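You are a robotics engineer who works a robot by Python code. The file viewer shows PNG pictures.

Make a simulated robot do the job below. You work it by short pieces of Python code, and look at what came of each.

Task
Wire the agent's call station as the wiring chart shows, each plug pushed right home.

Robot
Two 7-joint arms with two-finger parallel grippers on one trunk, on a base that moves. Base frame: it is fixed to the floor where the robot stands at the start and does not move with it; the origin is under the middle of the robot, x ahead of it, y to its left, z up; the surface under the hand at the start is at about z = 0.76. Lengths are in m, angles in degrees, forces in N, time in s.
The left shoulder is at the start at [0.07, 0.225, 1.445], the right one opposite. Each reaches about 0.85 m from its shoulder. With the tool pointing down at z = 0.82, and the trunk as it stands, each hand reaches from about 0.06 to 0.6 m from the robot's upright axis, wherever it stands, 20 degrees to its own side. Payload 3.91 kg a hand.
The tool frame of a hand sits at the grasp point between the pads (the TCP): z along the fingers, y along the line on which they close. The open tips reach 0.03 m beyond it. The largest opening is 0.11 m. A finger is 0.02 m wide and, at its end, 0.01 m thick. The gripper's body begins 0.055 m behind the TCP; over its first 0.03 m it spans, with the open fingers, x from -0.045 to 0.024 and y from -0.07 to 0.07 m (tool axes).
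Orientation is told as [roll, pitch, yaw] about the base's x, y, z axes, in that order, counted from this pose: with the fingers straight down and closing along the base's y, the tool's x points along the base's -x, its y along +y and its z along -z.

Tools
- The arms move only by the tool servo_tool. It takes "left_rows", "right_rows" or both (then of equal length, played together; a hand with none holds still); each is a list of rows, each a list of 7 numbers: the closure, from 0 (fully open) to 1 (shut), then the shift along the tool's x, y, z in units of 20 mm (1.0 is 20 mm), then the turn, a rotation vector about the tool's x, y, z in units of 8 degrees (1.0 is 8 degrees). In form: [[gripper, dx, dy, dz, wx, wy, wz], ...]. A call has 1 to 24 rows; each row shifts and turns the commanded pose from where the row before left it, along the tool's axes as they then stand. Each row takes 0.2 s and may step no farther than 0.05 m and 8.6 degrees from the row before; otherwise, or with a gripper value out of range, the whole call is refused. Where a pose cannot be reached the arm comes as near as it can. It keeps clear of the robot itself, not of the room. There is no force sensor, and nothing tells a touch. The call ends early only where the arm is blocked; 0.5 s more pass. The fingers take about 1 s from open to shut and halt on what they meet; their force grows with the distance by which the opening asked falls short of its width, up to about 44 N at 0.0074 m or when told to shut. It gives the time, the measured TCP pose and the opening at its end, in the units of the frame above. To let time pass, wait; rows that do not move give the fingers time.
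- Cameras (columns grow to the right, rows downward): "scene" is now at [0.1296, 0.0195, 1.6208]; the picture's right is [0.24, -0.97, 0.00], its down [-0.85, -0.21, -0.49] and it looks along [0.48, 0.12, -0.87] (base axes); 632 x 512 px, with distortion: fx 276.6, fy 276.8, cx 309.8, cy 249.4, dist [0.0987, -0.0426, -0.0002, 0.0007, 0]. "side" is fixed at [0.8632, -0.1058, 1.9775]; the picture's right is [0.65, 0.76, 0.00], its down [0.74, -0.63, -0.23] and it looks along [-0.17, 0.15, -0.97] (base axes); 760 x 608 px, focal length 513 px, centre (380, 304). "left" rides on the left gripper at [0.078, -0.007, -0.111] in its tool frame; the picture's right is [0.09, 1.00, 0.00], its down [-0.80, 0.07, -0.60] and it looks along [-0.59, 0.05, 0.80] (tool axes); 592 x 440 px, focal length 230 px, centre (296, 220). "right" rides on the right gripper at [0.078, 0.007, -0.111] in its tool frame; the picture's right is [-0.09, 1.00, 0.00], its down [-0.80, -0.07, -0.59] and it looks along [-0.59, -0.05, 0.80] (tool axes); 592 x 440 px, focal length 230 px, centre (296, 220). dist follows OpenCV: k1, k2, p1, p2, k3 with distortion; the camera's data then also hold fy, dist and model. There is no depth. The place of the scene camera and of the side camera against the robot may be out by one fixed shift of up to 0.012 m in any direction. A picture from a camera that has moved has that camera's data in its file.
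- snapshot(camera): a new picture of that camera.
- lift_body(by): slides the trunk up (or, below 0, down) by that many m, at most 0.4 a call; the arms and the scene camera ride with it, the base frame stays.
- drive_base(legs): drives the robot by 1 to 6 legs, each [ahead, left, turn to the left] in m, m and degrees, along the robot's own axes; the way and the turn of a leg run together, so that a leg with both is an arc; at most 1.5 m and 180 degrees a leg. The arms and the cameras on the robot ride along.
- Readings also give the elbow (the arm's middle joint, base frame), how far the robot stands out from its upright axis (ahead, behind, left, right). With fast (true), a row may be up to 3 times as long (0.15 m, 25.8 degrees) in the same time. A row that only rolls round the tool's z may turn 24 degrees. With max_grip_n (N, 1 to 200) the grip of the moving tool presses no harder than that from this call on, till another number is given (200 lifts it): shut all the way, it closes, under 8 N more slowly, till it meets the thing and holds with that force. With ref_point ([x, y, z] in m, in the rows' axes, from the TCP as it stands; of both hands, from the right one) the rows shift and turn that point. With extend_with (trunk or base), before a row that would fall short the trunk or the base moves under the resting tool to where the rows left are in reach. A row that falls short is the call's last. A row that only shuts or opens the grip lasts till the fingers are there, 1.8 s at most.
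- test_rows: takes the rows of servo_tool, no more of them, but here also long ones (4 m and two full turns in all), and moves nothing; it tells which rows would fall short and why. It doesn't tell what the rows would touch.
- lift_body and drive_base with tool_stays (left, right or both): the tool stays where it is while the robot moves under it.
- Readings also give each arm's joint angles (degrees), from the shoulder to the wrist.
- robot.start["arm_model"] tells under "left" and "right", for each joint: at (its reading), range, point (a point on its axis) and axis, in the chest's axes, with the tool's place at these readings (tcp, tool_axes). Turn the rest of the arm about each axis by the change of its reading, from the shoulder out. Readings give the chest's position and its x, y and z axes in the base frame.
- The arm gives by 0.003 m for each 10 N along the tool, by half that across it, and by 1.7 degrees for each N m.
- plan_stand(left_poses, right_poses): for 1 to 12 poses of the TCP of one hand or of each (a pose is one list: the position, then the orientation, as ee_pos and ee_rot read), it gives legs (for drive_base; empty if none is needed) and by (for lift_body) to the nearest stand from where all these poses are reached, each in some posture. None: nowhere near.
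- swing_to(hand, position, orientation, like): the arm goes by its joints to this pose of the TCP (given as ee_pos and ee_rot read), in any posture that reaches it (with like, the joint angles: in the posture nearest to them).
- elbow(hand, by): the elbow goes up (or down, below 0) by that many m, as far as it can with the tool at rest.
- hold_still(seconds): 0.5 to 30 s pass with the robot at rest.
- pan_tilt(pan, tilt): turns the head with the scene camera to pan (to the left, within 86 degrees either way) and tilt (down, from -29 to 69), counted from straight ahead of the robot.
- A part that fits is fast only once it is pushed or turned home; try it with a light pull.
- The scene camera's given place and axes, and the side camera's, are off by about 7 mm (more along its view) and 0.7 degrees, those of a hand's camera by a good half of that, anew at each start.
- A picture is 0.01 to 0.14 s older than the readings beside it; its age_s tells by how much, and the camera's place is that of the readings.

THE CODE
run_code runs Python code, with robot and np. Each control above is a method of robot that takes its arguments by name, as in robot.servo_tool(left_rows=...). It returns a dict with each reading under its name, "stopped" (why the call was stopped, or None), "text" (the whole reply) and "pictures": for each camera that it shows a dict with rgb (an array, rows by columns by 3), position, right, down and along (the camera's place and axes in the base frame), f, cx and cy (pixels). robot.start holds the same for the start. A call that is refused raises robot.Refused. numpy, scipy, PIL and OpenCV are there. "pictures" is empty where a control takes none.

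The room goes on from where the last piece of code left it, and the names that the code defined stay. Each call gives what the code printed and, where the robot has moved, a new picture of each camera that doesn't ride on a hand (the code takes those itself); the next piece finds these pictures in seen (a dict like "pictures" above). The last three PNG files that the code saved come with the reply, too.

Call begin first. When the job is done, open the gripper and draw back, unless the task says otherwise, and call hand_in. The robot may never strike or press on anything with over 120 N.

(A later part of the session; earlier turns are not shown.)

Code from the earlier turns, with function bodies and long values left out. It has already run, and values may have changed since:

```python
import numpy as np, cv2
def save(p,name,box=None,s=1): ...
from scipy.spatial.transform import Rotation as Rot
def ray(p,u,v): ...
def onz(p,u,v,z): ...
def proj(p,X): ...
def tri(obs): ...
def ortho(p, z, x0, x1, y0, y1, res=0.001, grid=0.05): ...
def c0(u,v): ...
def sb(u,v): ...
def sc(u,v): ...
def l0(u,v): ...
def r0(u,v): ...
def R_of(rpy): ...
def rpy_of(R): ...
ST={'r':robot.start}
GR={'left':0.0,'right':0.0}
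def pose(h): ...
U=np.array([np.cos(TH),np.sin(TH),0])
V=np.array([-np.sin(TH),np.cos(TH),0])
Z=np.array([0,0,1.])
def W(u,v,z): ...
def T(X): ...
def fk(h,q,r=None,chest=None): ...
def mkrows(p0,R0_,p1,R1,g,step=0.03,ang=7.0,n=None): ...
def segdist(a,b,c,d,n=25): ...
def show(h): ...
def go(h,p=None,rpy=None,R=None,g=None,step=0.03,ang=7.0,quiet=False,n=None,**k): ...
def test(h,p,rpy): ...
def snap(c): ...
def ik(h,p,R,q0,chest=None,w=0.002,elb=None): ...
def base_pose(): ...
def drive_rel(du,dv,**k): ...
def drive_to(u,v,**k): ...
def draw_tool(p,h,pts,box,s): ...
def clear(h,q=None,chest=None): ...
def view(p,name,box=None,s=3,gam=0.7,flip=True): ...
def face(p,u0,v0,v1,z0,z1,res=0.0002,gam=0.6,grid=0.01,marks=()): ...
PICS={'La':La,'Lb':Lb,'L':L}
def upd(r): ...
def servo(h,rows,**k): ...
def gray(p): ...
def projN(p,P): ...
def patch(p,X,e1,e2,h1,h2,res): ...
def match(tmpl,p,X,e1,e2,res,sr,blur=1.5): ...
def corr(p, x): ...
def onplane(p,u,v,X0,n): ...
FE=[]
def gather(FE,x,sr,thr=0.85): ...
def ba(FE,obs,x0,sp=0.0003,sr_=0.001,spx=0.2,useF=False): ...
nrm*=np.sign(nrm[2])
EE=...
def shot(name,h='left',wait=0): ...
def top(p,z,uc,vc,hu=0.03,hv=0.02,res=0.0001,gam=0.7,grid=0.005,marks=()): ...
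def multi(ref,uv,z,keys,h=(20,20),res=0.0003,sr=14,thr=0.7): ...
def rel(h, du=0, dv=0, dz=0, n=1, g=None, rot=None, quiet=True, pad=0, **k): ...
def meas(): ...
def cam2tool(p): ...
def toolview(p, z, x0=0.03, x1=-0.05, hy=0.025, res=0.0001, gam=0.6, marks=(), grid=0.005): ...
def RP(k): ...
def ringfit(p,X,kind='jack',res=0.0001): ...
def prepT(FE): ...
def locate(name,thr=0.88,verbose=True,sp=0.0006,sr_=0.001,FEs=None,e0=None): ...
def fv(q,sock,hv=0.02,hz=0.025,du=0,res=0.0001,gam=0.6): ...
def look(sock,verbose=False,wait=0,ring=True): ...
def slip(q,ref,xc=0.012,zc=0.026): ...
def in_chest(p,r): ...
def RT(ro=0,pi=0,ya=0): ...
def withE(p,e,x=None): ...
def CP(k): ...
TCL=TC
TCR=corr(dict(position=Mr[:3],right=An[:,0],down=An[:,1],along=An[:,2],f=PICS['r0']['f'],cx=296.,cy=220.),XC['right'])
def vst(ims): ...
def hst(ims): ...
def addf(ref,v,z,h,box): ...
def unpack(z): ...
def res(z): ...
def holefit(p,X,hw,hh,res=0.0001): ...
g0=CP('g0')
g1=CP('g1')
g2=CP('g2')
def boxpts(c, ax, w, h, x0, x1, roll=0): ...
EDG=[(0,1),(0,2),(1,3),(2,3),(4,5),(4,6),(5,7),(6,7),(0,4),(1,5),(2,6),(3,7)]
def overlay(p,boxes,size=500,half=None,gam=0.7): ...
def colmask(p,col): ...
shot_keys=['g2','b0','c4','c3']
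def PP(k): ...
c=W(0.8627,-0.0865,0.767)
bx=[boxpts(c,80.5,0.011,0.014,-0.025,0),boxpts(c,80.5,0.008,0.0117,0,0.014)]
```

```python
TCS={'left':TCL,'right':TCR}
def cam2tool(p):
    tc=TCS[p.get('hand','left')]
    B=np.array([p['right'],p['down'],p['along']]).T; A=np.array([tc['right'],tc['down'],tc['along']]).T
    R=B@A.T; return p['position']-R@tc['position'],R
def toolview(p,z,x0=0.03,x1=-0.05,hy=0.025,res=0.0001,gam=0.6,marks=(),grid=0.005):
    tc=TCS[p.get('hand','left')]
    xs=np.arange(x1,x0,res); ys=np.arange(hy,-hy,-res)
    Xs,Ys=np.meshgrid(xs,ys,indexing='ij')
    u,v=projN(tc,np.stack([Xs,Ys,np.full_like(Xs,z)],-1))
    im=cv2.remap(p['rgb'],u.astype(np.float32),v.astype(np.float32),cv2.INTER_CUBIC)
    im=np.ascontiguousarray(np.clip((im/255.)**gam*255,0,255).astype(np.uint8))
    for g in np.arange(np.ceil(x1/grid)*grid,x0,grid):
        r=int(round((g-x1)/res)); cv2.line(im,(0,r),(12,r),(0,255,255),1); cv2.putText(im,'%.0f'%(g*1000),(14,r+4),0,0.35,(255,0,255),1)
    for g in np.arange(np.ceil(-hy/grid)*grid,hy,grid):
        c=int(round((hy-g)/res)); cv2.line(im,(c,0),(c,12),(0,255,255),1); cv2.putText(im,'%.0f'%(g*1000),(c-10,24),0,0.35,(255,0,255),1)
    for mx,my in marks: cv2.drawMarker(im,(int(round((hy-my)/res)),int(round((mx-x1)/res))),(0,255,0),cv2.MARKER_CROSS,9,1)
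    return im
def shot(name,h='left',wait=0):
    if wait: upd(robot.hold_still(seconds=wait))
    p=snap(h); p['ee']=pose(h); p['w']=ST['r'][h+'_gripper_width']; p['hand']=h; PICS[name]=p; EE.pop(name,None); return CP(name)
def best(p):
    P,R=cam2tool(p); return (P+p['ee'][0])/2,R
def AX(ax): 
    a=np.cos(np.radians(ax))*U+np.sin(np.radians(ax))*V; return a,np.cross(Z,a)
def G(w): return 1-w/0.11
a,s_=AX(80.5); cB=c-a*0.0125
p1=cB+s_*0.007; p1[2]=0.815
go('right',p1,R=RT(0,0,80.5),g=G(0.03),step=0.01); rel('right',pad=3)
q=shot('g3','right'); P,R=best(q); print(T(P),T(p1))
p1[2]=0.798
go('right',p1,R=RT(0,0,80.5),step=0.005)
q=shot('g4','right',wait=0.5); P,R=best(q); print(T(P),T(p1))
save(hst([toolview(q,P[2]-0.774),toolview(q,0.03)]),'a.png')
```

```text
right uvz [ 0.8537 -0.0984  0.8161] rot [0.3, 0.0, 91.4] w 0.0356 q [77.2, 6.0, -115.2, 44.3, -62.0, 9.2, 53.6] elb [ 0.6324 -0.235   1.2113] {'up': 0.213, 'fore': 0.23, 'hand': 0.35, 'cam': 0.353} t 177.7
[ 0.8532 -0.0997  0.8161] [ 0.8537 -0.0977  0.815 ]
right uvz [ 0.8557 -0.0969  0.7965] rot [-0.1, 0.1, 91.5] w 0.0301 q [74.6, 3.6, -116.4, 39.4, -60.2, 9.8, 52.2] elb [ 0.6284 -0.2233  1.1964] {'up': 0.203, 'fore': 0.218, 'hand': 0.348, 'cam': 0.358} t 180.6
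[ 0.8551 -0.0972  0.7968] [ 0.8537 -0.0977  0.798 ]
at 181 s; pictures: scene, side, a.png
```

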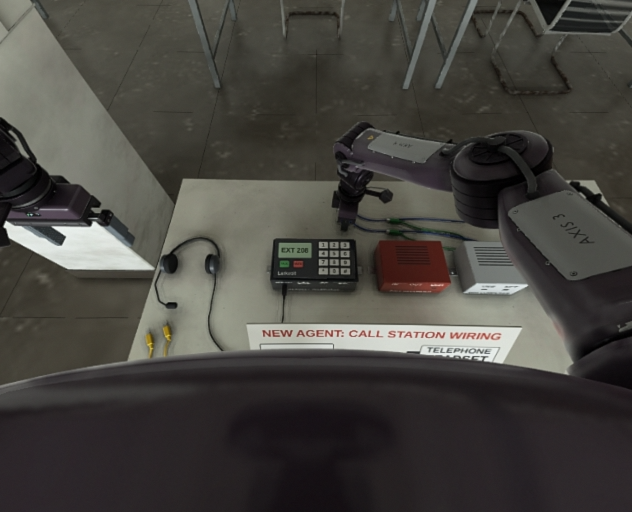

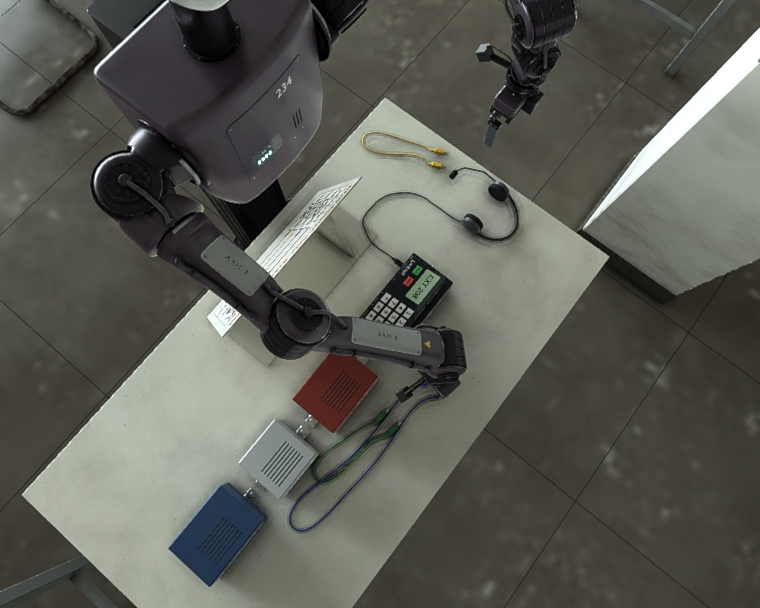

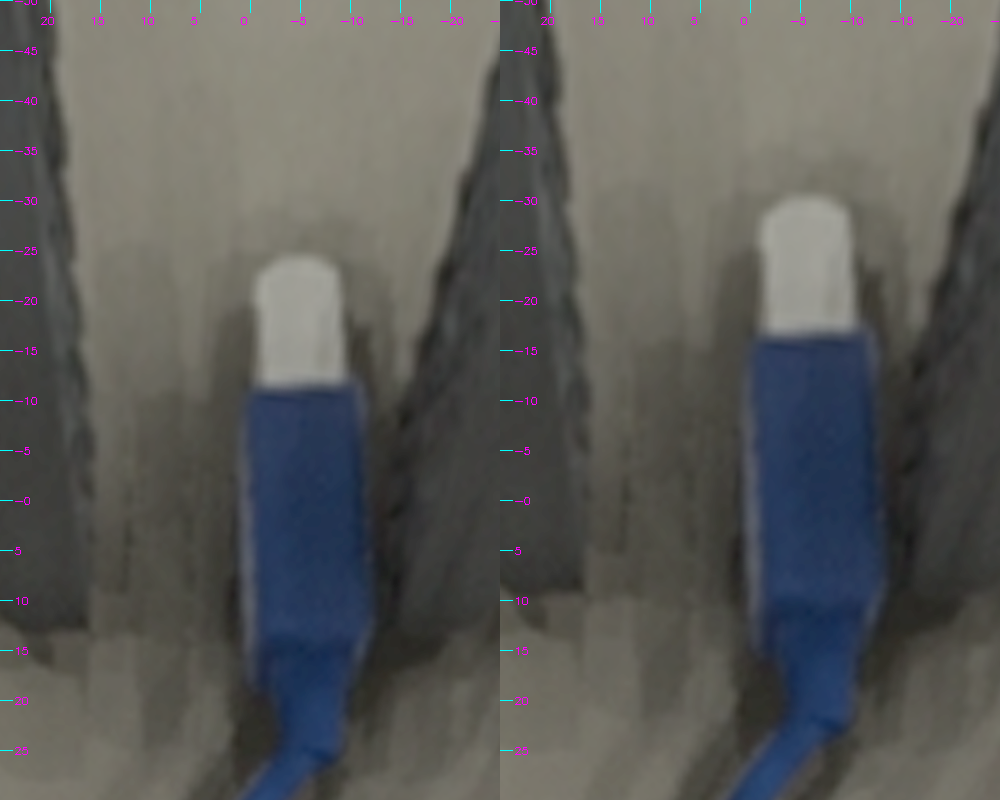

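```python
def trel(h,dx=0,dy=0,dz=0,n=1,pad=0,g=None,rot=(0,0,0),**k):
    if g is not None: GR[h]=g
    rows=[[float(GR[h]),dx/n/0.02,dy/n/0.02,dz/n/0.02]+[float(x)/n/8 for x in rot]]*n+[[float(GR[h]),0,0,0,0,0,0]]*pad
    return servo(h,rows,**k)
ims=[]
for i,(dy,up) in enumerate([(4,2.5),(3,2.8),(3,1.6),(3,1.0),(4,0.5)]):
    trel('right',0,dy/1000,-up/1000,n=2,pad=1); q=shot('tb%d'%i,'right'); P,R=best(q); print(T(P))
    ims.append(toolview(q,P[2]-0.772,hy=0.02,res=0.00013))
save(hst(ims),'a.png')
```

```text
[ 0.8501 -0.0957  0.7992]
[ 0.8474 -0.0962  0.8015]
[ 0.845  -0.0964  0.8032]
[ 0.8407 -0.0949  0.8044]
[ 0.8369 -0.0948  0.8044]
at 185 s; pictures: scene, side, a.png
```

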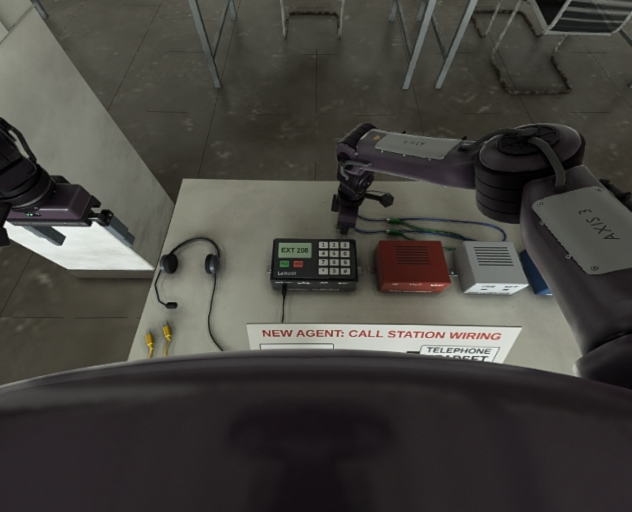

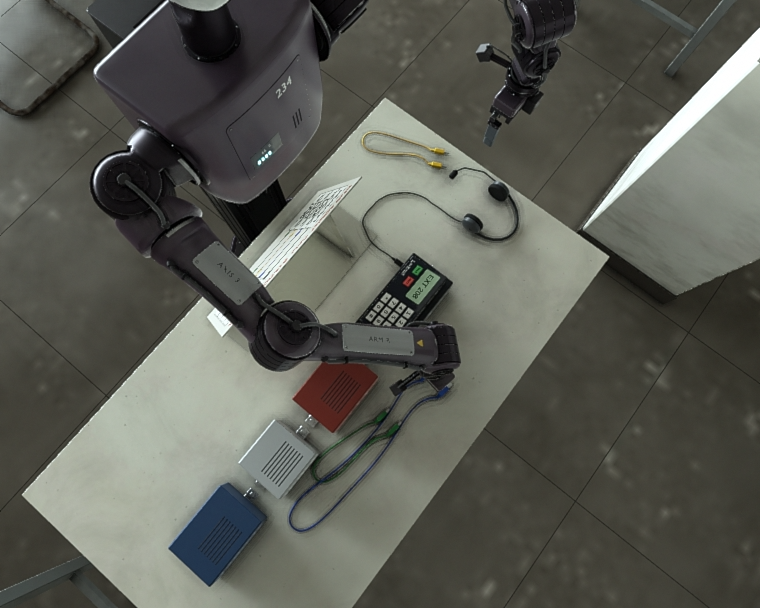

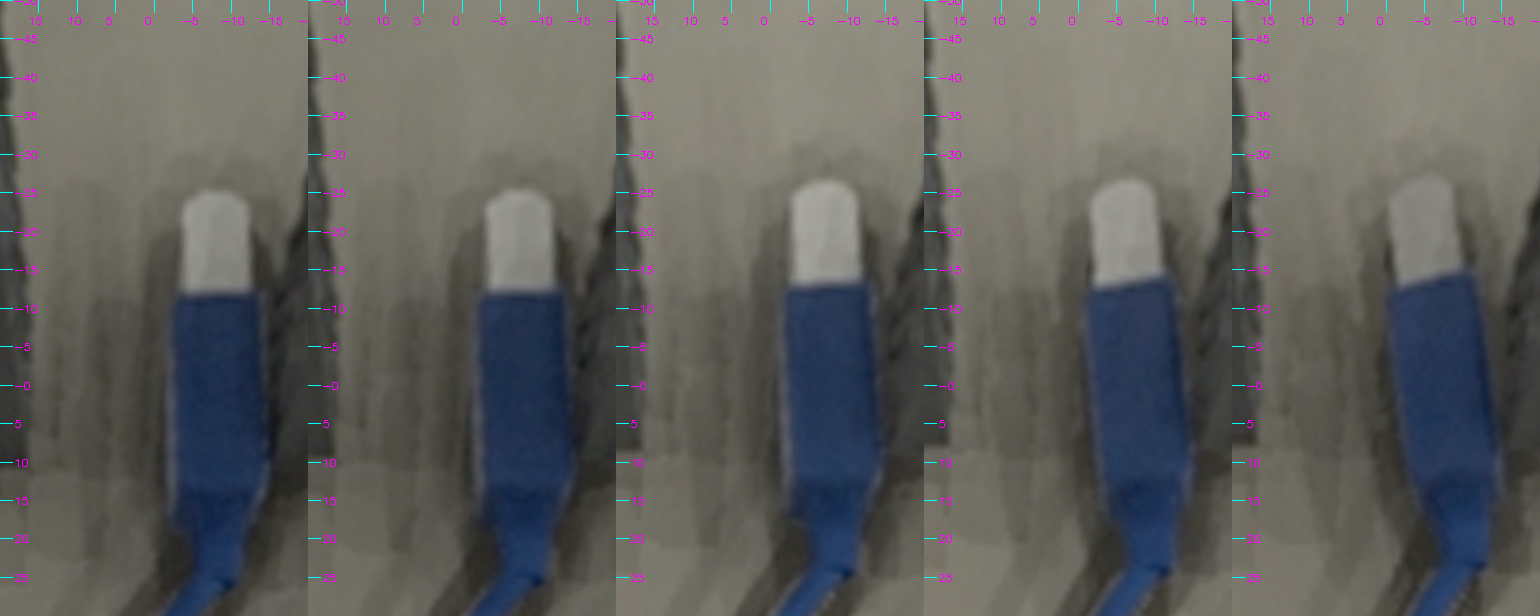

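```python
Xp=FE[16]['X']
print('plate rear corners',T(onplane(CP('b0'),592-716/2.5,300-507/2.5,Xp,nrm)),T(onplane(CP('b0'),592-50/2.5,300-430/2.5,Xp,nrm)))
ims=[]
for i,(dy,up) in enumerate([(1.5,1.3),(2,0.9),(3,0.5)]):
    trel('right',0,dy/1000,-up/1000,n=1,pad=1); q=shot('tb%d'%(i+5),'right'); P,R=best(q); print(T(P))
    ims.append(toolview(q,P[2]-0.772,hy=0.025,res=0.00013))
save(hst(ims),'a.png')
```

```text
plate rear corners [ 0.7455 -0.1054  0.8658] [0.7464 0.0917 0.8601]
[ 0.836  -0.0961  0.8058]
[ 0.8336 -0.094   0.8061]
[ 0.8304 -0.0926  0.8081]
at 187 s; pictures: scene, side, a.png
```

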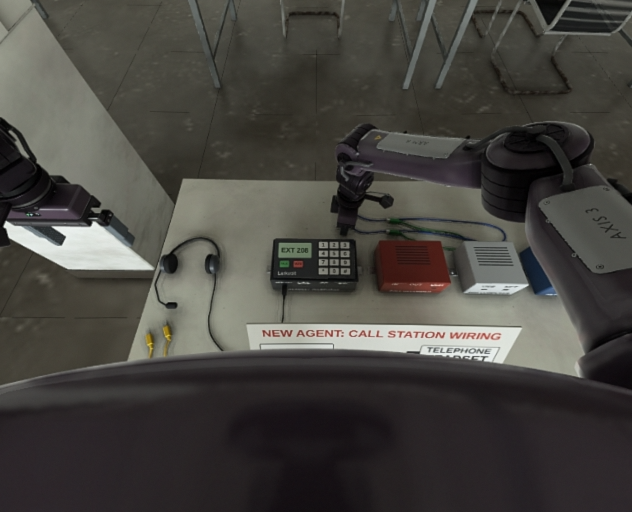

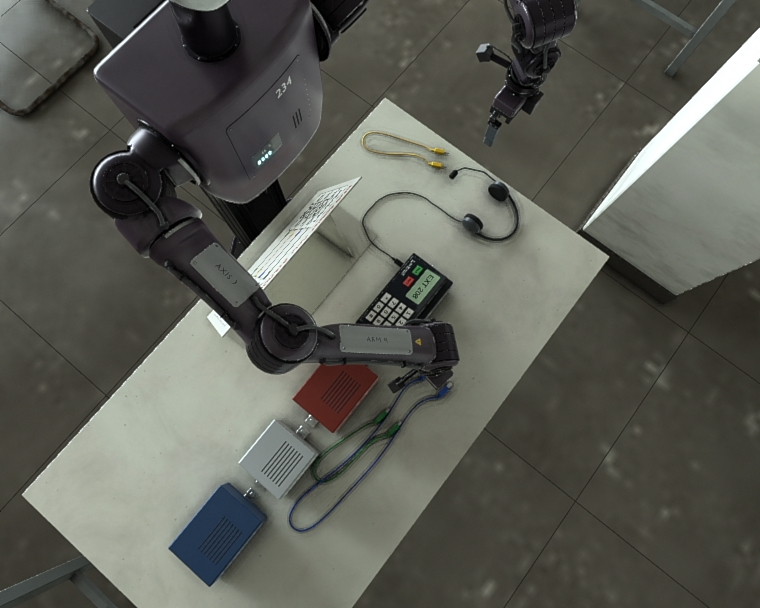

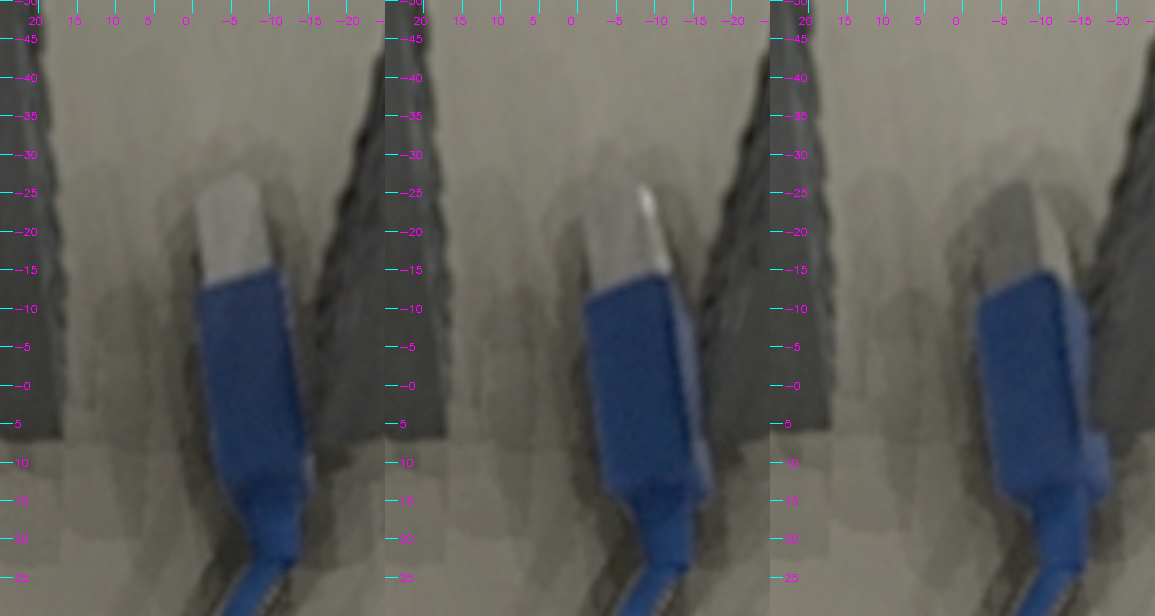

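```python
ims=[]
for i,(dy,up) in enumerate([(2,-0.5),(2.5,-0.3)]):
    trel('right',0,dy/1000,-up/1000,n=1,pad=1); q=shot('tb%d'%(i+8),'right'); P,R=best(q); print(T(P))
    ims.append(toolview(q,P[2]-0.772,hy=0.025,res=0.00013))
save(hst(ims),'a.png')
```

```text
[ 0.8281 -0.0921  0.8069]
[ 0.8256 -0.0927  0.8073]
at 188 s; pictures: scene, side, a.png
```

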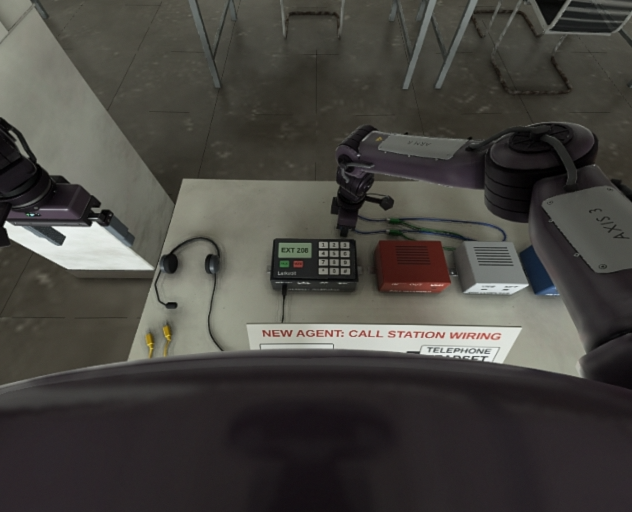

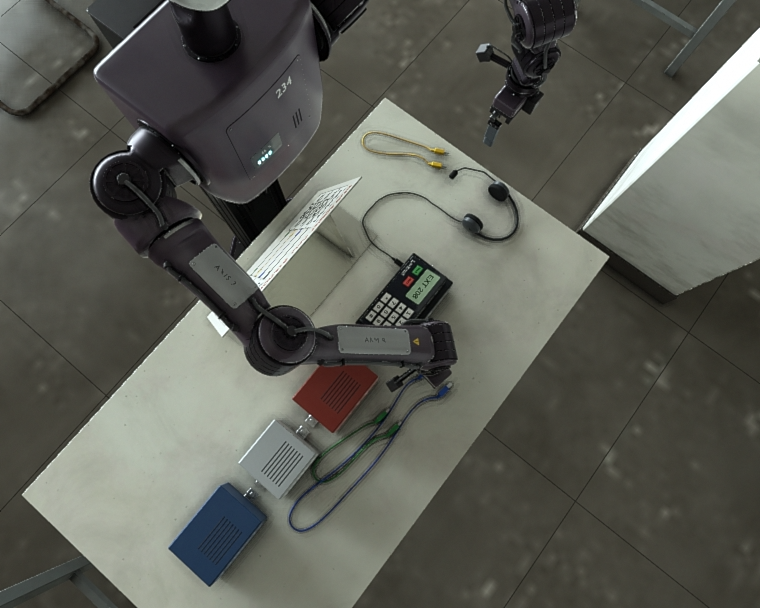

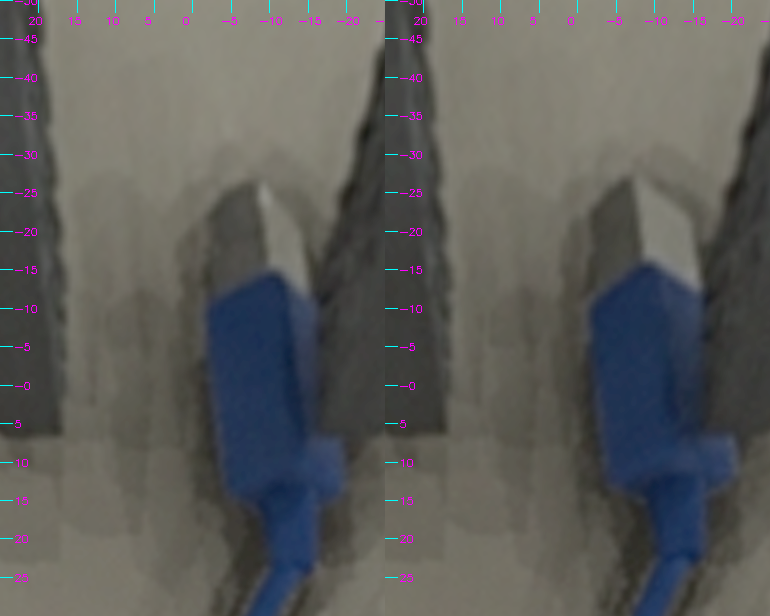

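```python
q=shot('tb10','right',wait=1.5); P,R=best(q); print(T(P))
save(hst([toolview(q,P[2]-0.772,hy=0.025,res=0.0001),view(q,None,(236,120,356,240),6.67,flip=True,gam=0.6)]),'a.png')
view(q,'b.png',s=2)
```

```text
[ 0.8256 -0.0923  0.8074]
at 189 s; pictures: scene, side, a.png, b.png
```

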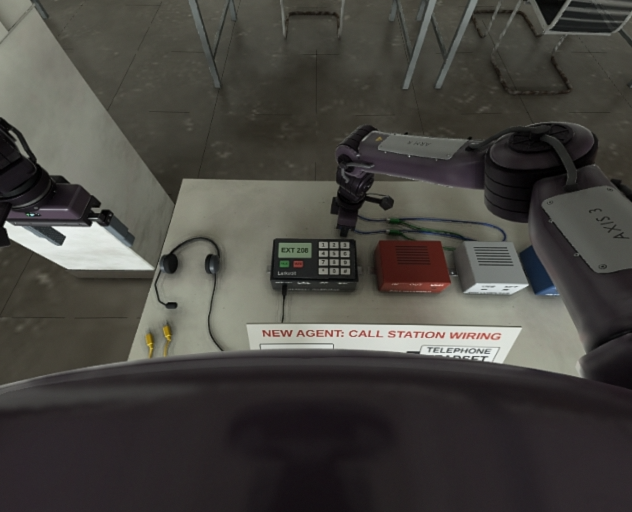

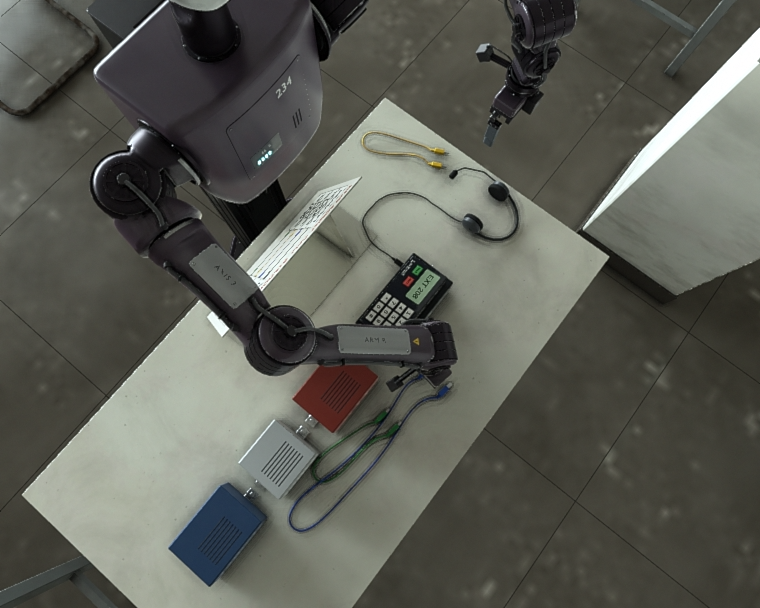

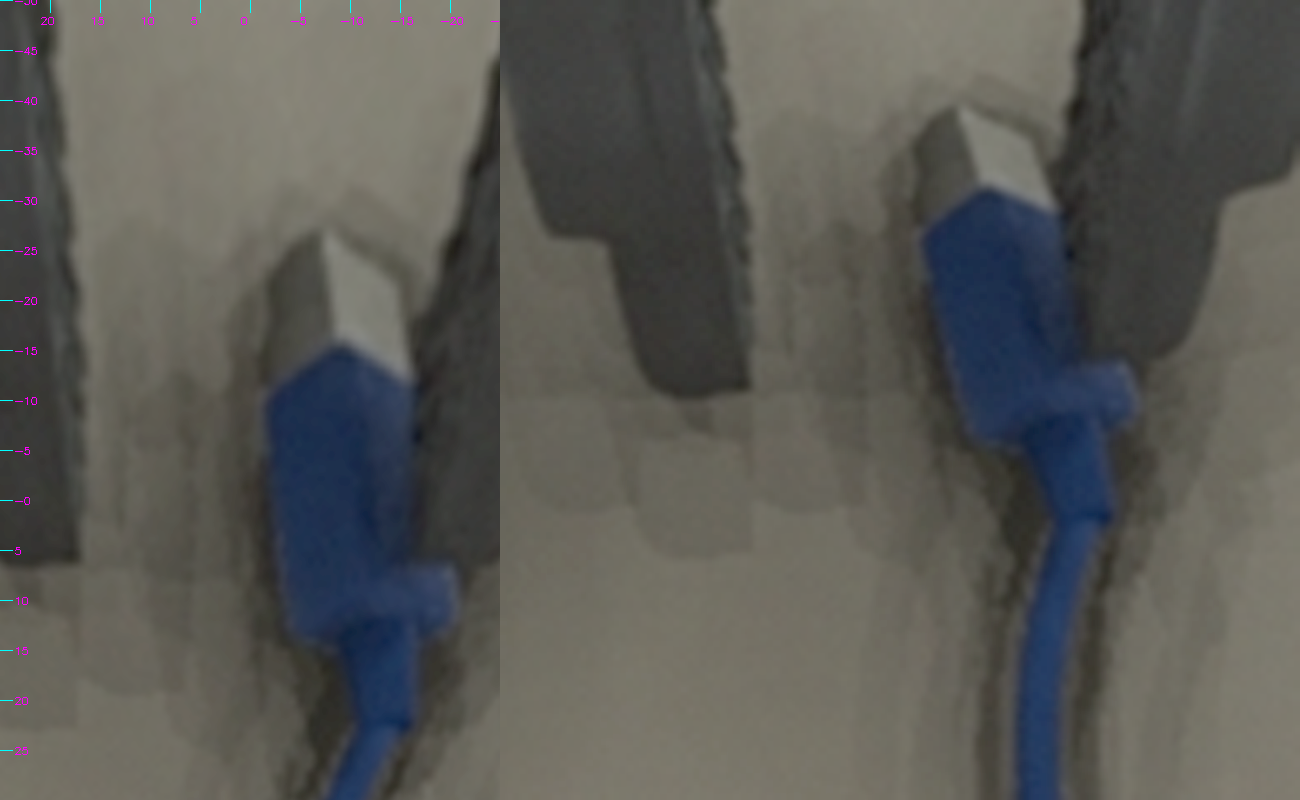

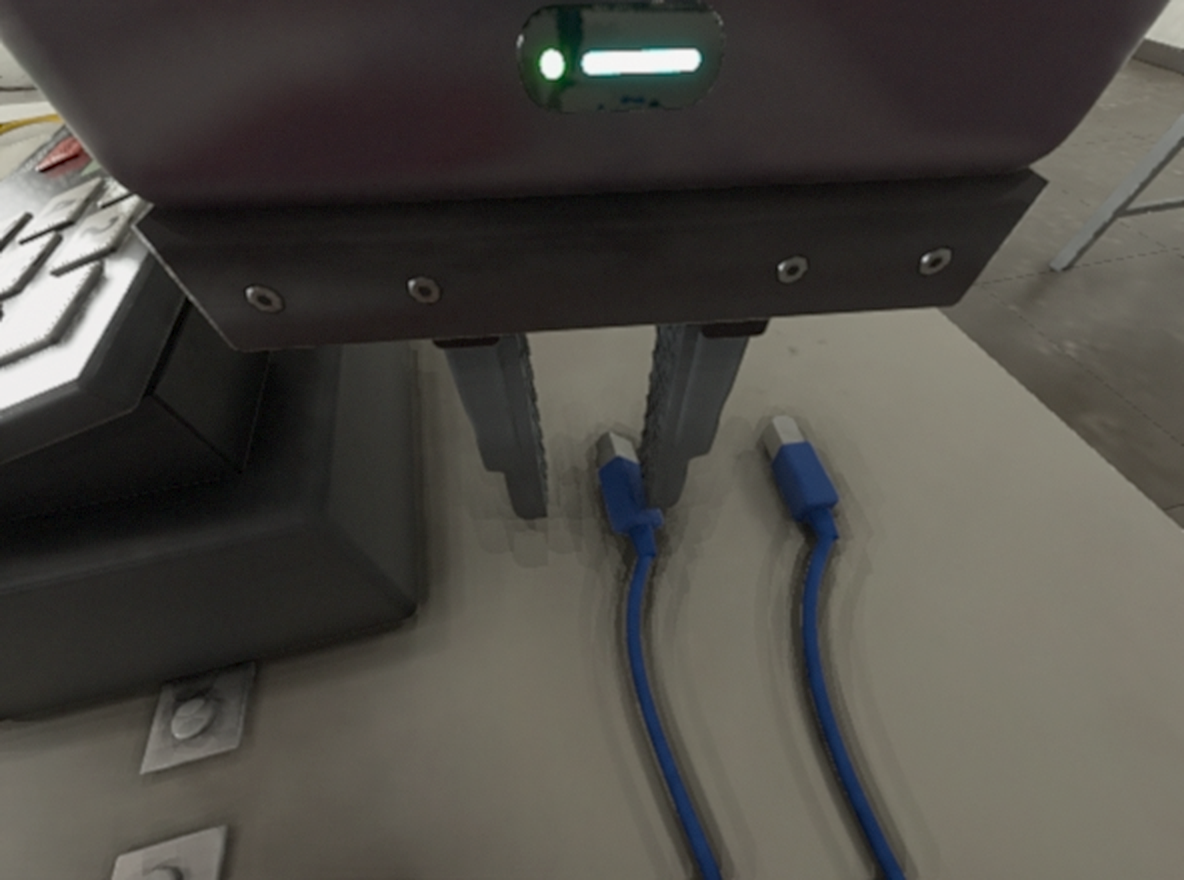

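```python
ims=[]
for i,(w,dn) in enumerate([(0.025,0.3),(0.020,0.8),(0.015,1.2)]):
    trel('right',0,0,dn/1000,n=1,pad=3,g=G(w)); q=shot('tb%d'%(i+11),'right'); P,R=best(q); print(T(P),q['w'])
    ims.append(toolview(q,P[2]-0.772,hy=0.025,res=0.00013))
save(hst(ims),'a.png')
```

```text
[ 0.8261 -0.0927  0.8056] 0.0255
[ 0.826  -0.0926  0.8061] 0.0202
[ 0.8262 -0.0929  0.8045] 0.0151
at 193 s; pictures: scene, side, a.png
```

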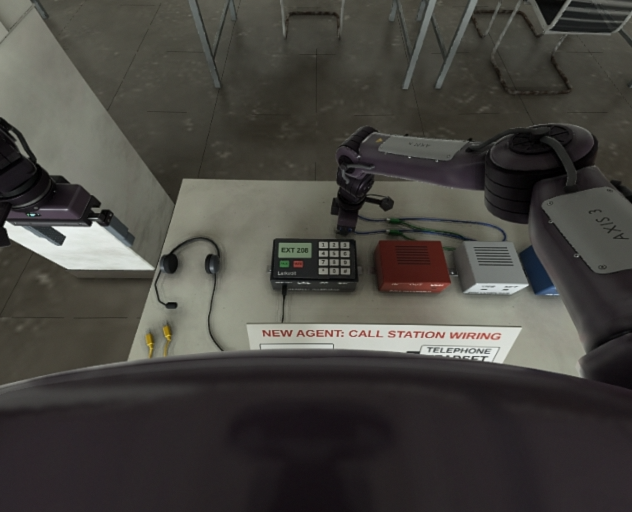

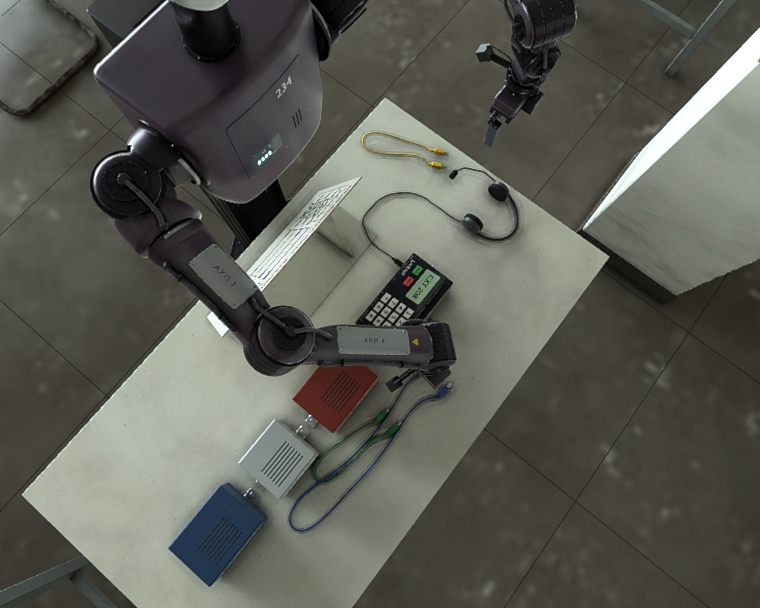

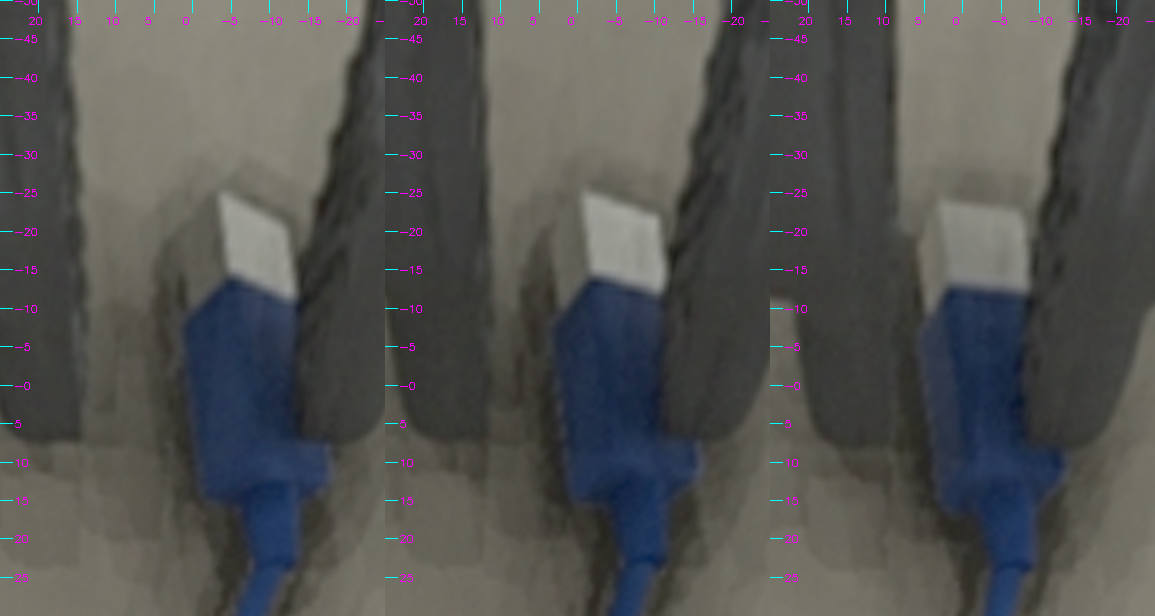

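```python
ims=[]
for i,(w,dn) in enumerate([(0.011,1.5),(0.011,1.5),(0.011,-3),(0.011,-4)]):
    trel('right',0,0,dn/1000,n=1,pad=2,g=G(w)); q=shot('tb%d'%(i+14),'right'); P,R=best(q); print(T(P),q['w'])
    ims.append(toolview(q,P[2]-0.772,hy=0.025,res=0.00013))
save(hst(ims),'a.png')
```

```text
[ 0.8251 -0.0927  0.8036] 0.0114
[ 0.8253 -0.0927  0.8031] 0.0114
[ 0.8255 -0.0926  0.805 ] 0.0115
[ 0.8259 -0.0924  0.8082] 0.0115
at 196 s; pictures: scene, side, a.png
```

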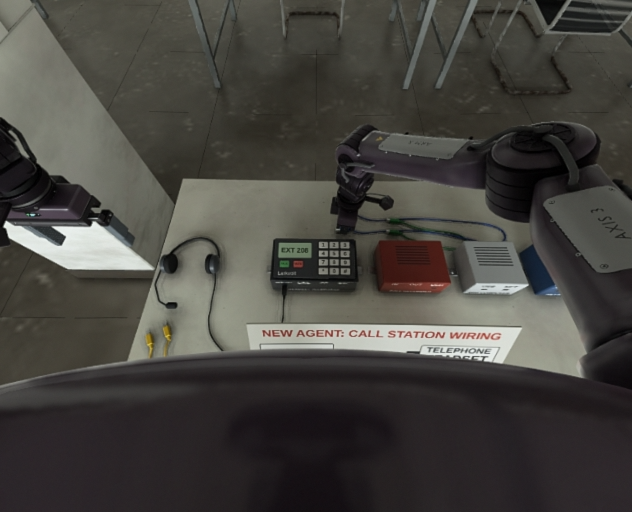

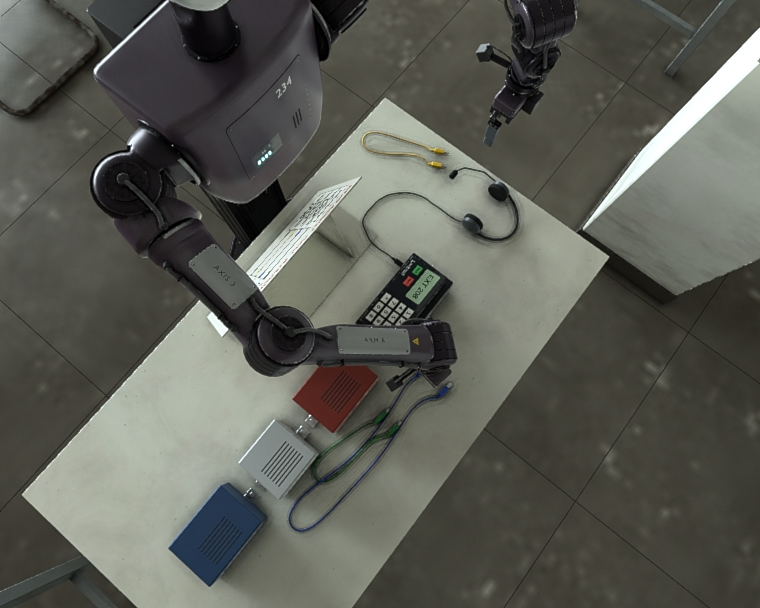

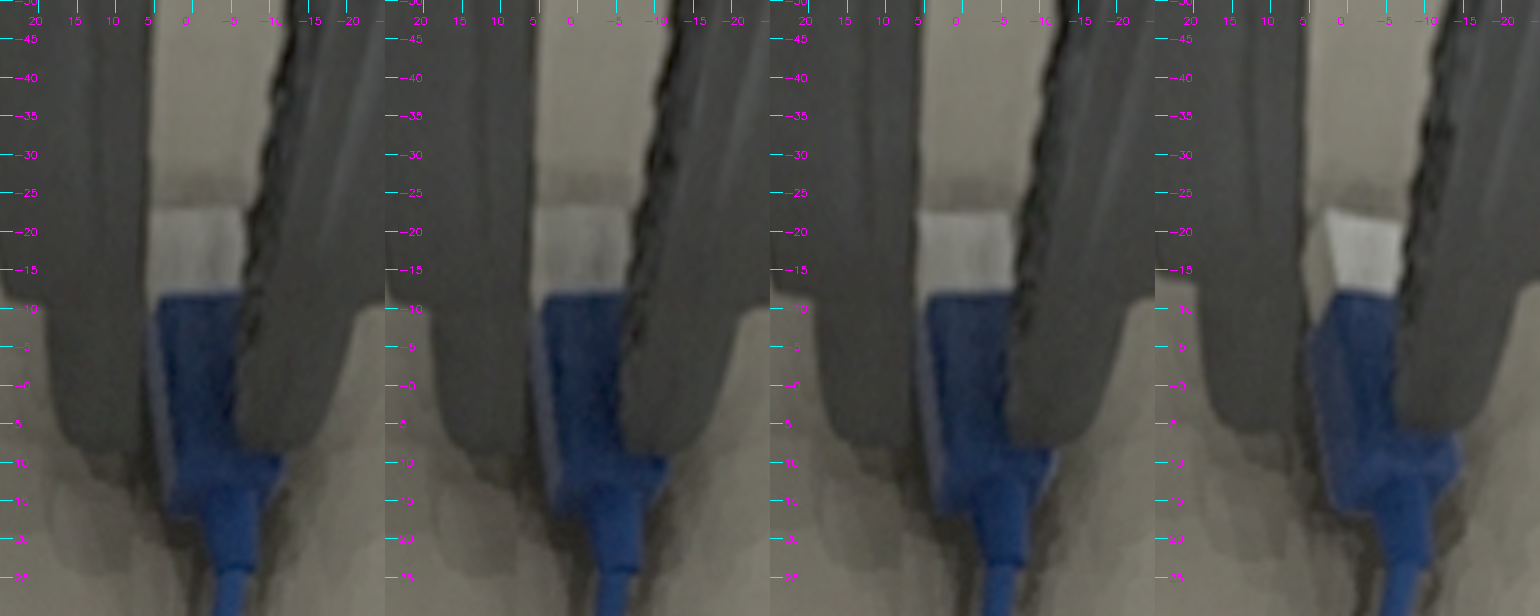

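```python
trel('right',0,-0.004,0,n=2,pad=3,g=G(0.03))
trel('right',0,-0.004,-0.012,n=3,pad=1)
go('right',W(0.845,-0.085,0.84),R=RT(0,0,80),step=0.012)
q=shot('g5','right',wait=1.0)
save(top(q,0.774,0.865,-0.10,0.05,0.05,res=0.00012),'a.png')
def frames(H,p=0,phi=45,yaw=0,ag=0.012,at=-0.016,dg=0.0245,dt=0.0245):
    # H: centre of the plug body's front face. giver=right, taker=left
    Ry=Rot.from_euler('z',yaw,degrees=True).as_matrix()
    a=Ry@U; l=Ry@V
    w=np.cos(np.radians(phi))*Z-np.sin(np.radians(phi))*l; t=np.cross(w,a)
    cp,sp=np.cos(np.radians(p)),np.sin(np.radians(p))
    zg=-(w*cp+a*sp); xg=-(a*cp-w*sp); RG=np.array([xg,np.cross(zg,xg),zg]).T
    zt=-t; xt=-a; RK=np.array([xt,np.cross(zt,xt),zt]).T
    return H+a*ag-zg*dg,RG,H+a*at-zt*dt,RK
for H in (W(0.72,0,0.95),W(0.74,-0.1,0.95)):
  for p in (0,15):
    PG,RG,PK,RK=frames(H,p)
    for h,P,R in (('right',PG,RG),('left',PK,RK)):
        qq,e,an=ik(h,P,R,[80,30,-110,80,-60,-5,135]); print(T(H),p,h,qq.round(0),round(e,4),clear(h,qq))
    pr,Rr=pose('right'); pl,Rl=pose('left')
    m1=mkrows(pr,Rr,PG,RG,G(0.008),n=8)+[[G(0.008),0,0,0,0,0,0]]*14
    pre=PK-RK[:,2]*0.04
    m2=[[G(0.03),0,0,0,0,0,0]]*6+mkrows(pl,Rl,pre,RK,G(0.03),n=10)+mkrows(pre,RK,PK,RK,G(0.03),n=6)
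    print(robot.test_rows(right_rows=m1,left_rows=m2)['text'])
```

```text
right uvz [ 0.8448 -0.0873  0.8408] rot [-0.2, 0.0, 90.9] w 0.0302 q [79.4, 8.9, -111.5, 52.0, -65.0, 5.2, 56.9] elb [ 0.6336 -0.2524  1.2247] {'up': 0.222, 'fore': 0.242, 'hand': 0.342, 'cam': 0.337} t 198.9
[ 0.72 -0.    0.95] 0 right [ 74.  46. -93. 102. -41.  12. 145.] 0.0 {'up': 0.217, 'fore': 0.211, 'hand': 0.233, 'cam': 0.15}
[ 0.72 -0.    0.95] 0 left [ 74.  47. -94. 107. -40.  10. 146.] 0.0 {'up': 0.319, 'fore': 0.258, 'hand': 0.206, 'cam': 0.122}
every row is in reach
[ 0.72 -0.    0.95] 15 right [ 76.  36. -92.  86. -55.  30. 138.] 0.0 {'up': 0.214, 'fore': 0.224, 'hand': 0.252, 'cam': 0.192}
[ 0.72 -0.    0.95] 15 left [ 74.  47. -94. 107. -40.  10. 146.] 0.0 {'up': 0.319, 'fore': 0.258, 'hand': 0.206, 'cam': 0.122}
every row is in reach
[ 0.74 -0.1   0.95] 0 right [ 77.  57. -96.  99. -43.  24. 136.] 0.0 {'up': 0.239, 'fore': 0.224, 'hand': 0.25, 'cam': 0.17}
[ 0.74 -0.1   0.95] 0 left [ 72.  29. -91.  96. -42.   4. 151.] 0.0 {'up': 0.289, 'fore': 0.248, 'hand': 0.228, 'cam': 0.142}
every row is in reach
[ 0.74 -0.1   0.95] 15 right [ 80.  44. -97.  81. -60.  40. 126.] 0.0 {'up': 0.231, 'fore': 0.241, 'hand': 0.271, 'cam': 0.212}
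[ 0.74 -0.1   0.95] 15 left [ 72.  29. -91.  96. -42.   4. 151.] 0.0 {'up': 0.289, 'fore': 0.248, 'hand': 0.228, 'cam': 0.142}
every row is in reach
at 200 s; pictures: scene, side, a.png
```

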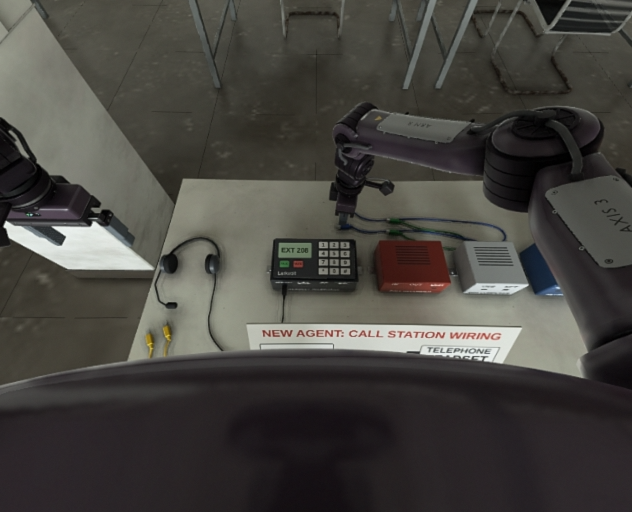

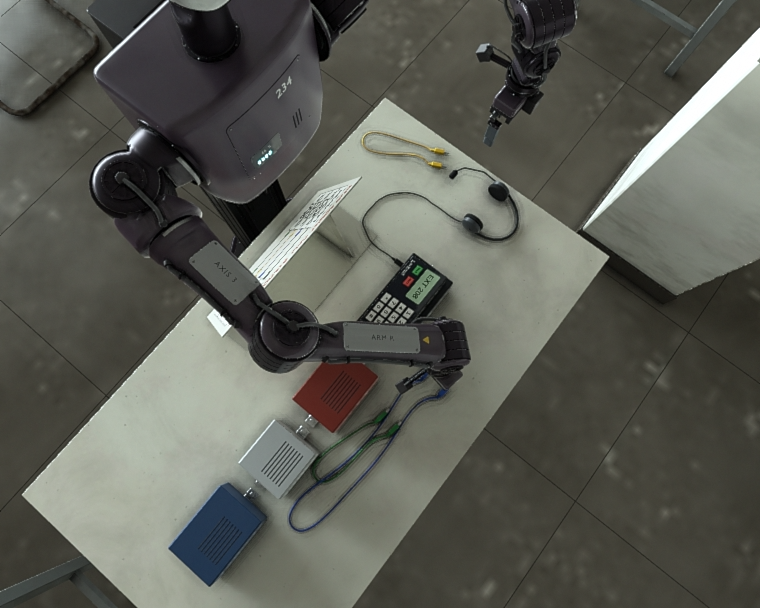

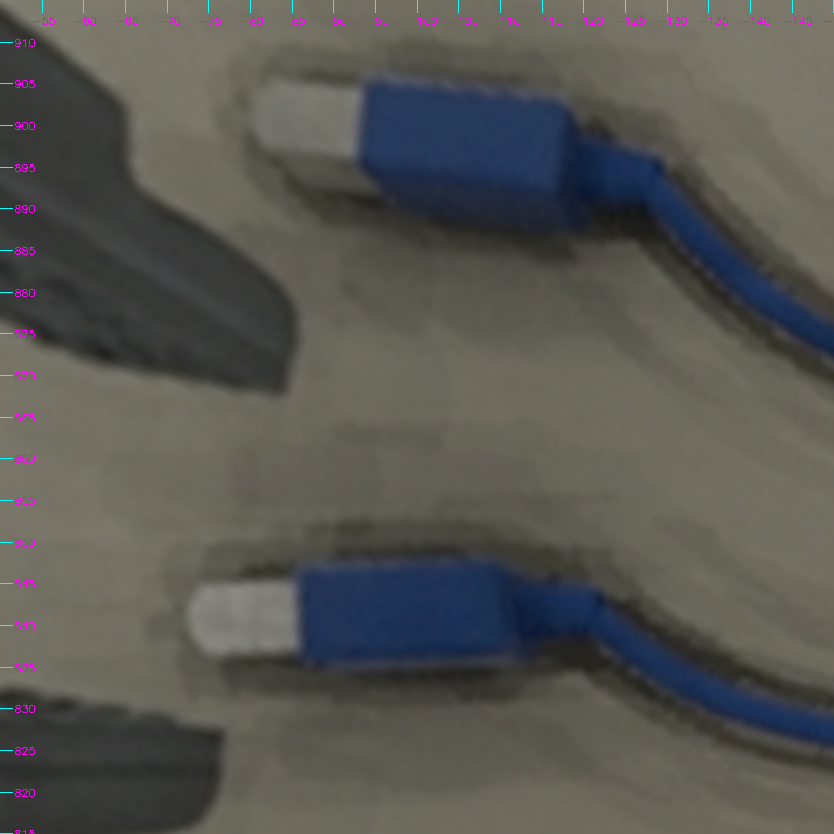

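```python
def gpose(c,ax,p=12,ag=0.012,dg=0.026):
    a,_=AX(ax); cp,sp=np.cos(np.radians(p)),np.sin(np.radians(p))
    zg=-(Z*cp+a*sp); xg=-(a*cp-Z*sp); RG=np.array([xg,np.cross(zg,xg),zg]).T
    return c+a*ag-zg*dg,RG
def settle(h,P,R,tol=0.0008,n=3,name='tmp'):
    for i in range(n+1):
        q=shot(name,h); Pm,Rm=best(q); e=P-Pm; er=np.degrees(Rot.from_matrix(R@Rm.T).as_rotvec())
        print('  settle err mm',(T(e)*1000).round(1),'deg',T(er).round(2))
        if (np.abs(e).max()<tol and np.abs(er).max()<0.5) or i==n: break
        rel(h,*T(e),n=max(1,int(np.linalg.norm(e)/0.004)+1),rot=T(er) if np.abs(er).max()>0.35 else None,pad=1)
    return q
BLUE=dict(t=0.011,w=0.014,L=0.025,nt=0.008,nw=0.0117,nL=0.014)
def edgebox(c,ax,D): return [boxpts(c,ax,D['t'],D['w'],-D['L'],0),boxpts(c,ax,D['nt'],D['nw'],0,D['nL'])]
cB=W(0.8413,-0.0858,0.767); axB=92.0
PG,RG=gpose(cB,axB)
go('right',PG+Z*0.02,R=RG,g=G(0.026),step=0.012)
go('right',PG+Z*0.004,R=RG,step=0.006)
q=settle('right',PG+Z*0.0003,RG,name='g6')
save(hst([overlay(q,edgebox(cB,axB,BLUE),800),toolview(q,0.02,x0=0.05,x1=-0.03)]),'a.png')
```

```text
right uvz [ 0.8397 -0.0668  0.8136] rot [0.1, 11.9, 103.0] w 0.0263 q [75.2, -9.0, -122.6, 32.0, -69.3, 8.1, 46.2] elb [ 0.6203 -0.1613  1.2034] {'up': 0.202, 'fore': 0.215, 'hand': 0.334, 'cam': 0.353} t 201.4
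right uvz [ 0.8419 -0.0685  0.7955] rot [0.1, 11.9, 103.0] w 0.0263 q [72.0, -12.2, -125.3, 24.4, -67.9, 10.6, 43.8] elb [ 0.6134 -0.1466  1.1849] {'up': 0.189, 'fore': 0.197, 'hand': 0.333, 'cam': 0.359} t 202.9
  settle err mm [-1.   0.3 -3.4] deg [-0.06  0.02 -0.  ]
  settle err mm [-0.   0.2 -0.3] deg [-0.06 -0.15  0.05]
at 204 s; pictures: scene, side, a.png
```

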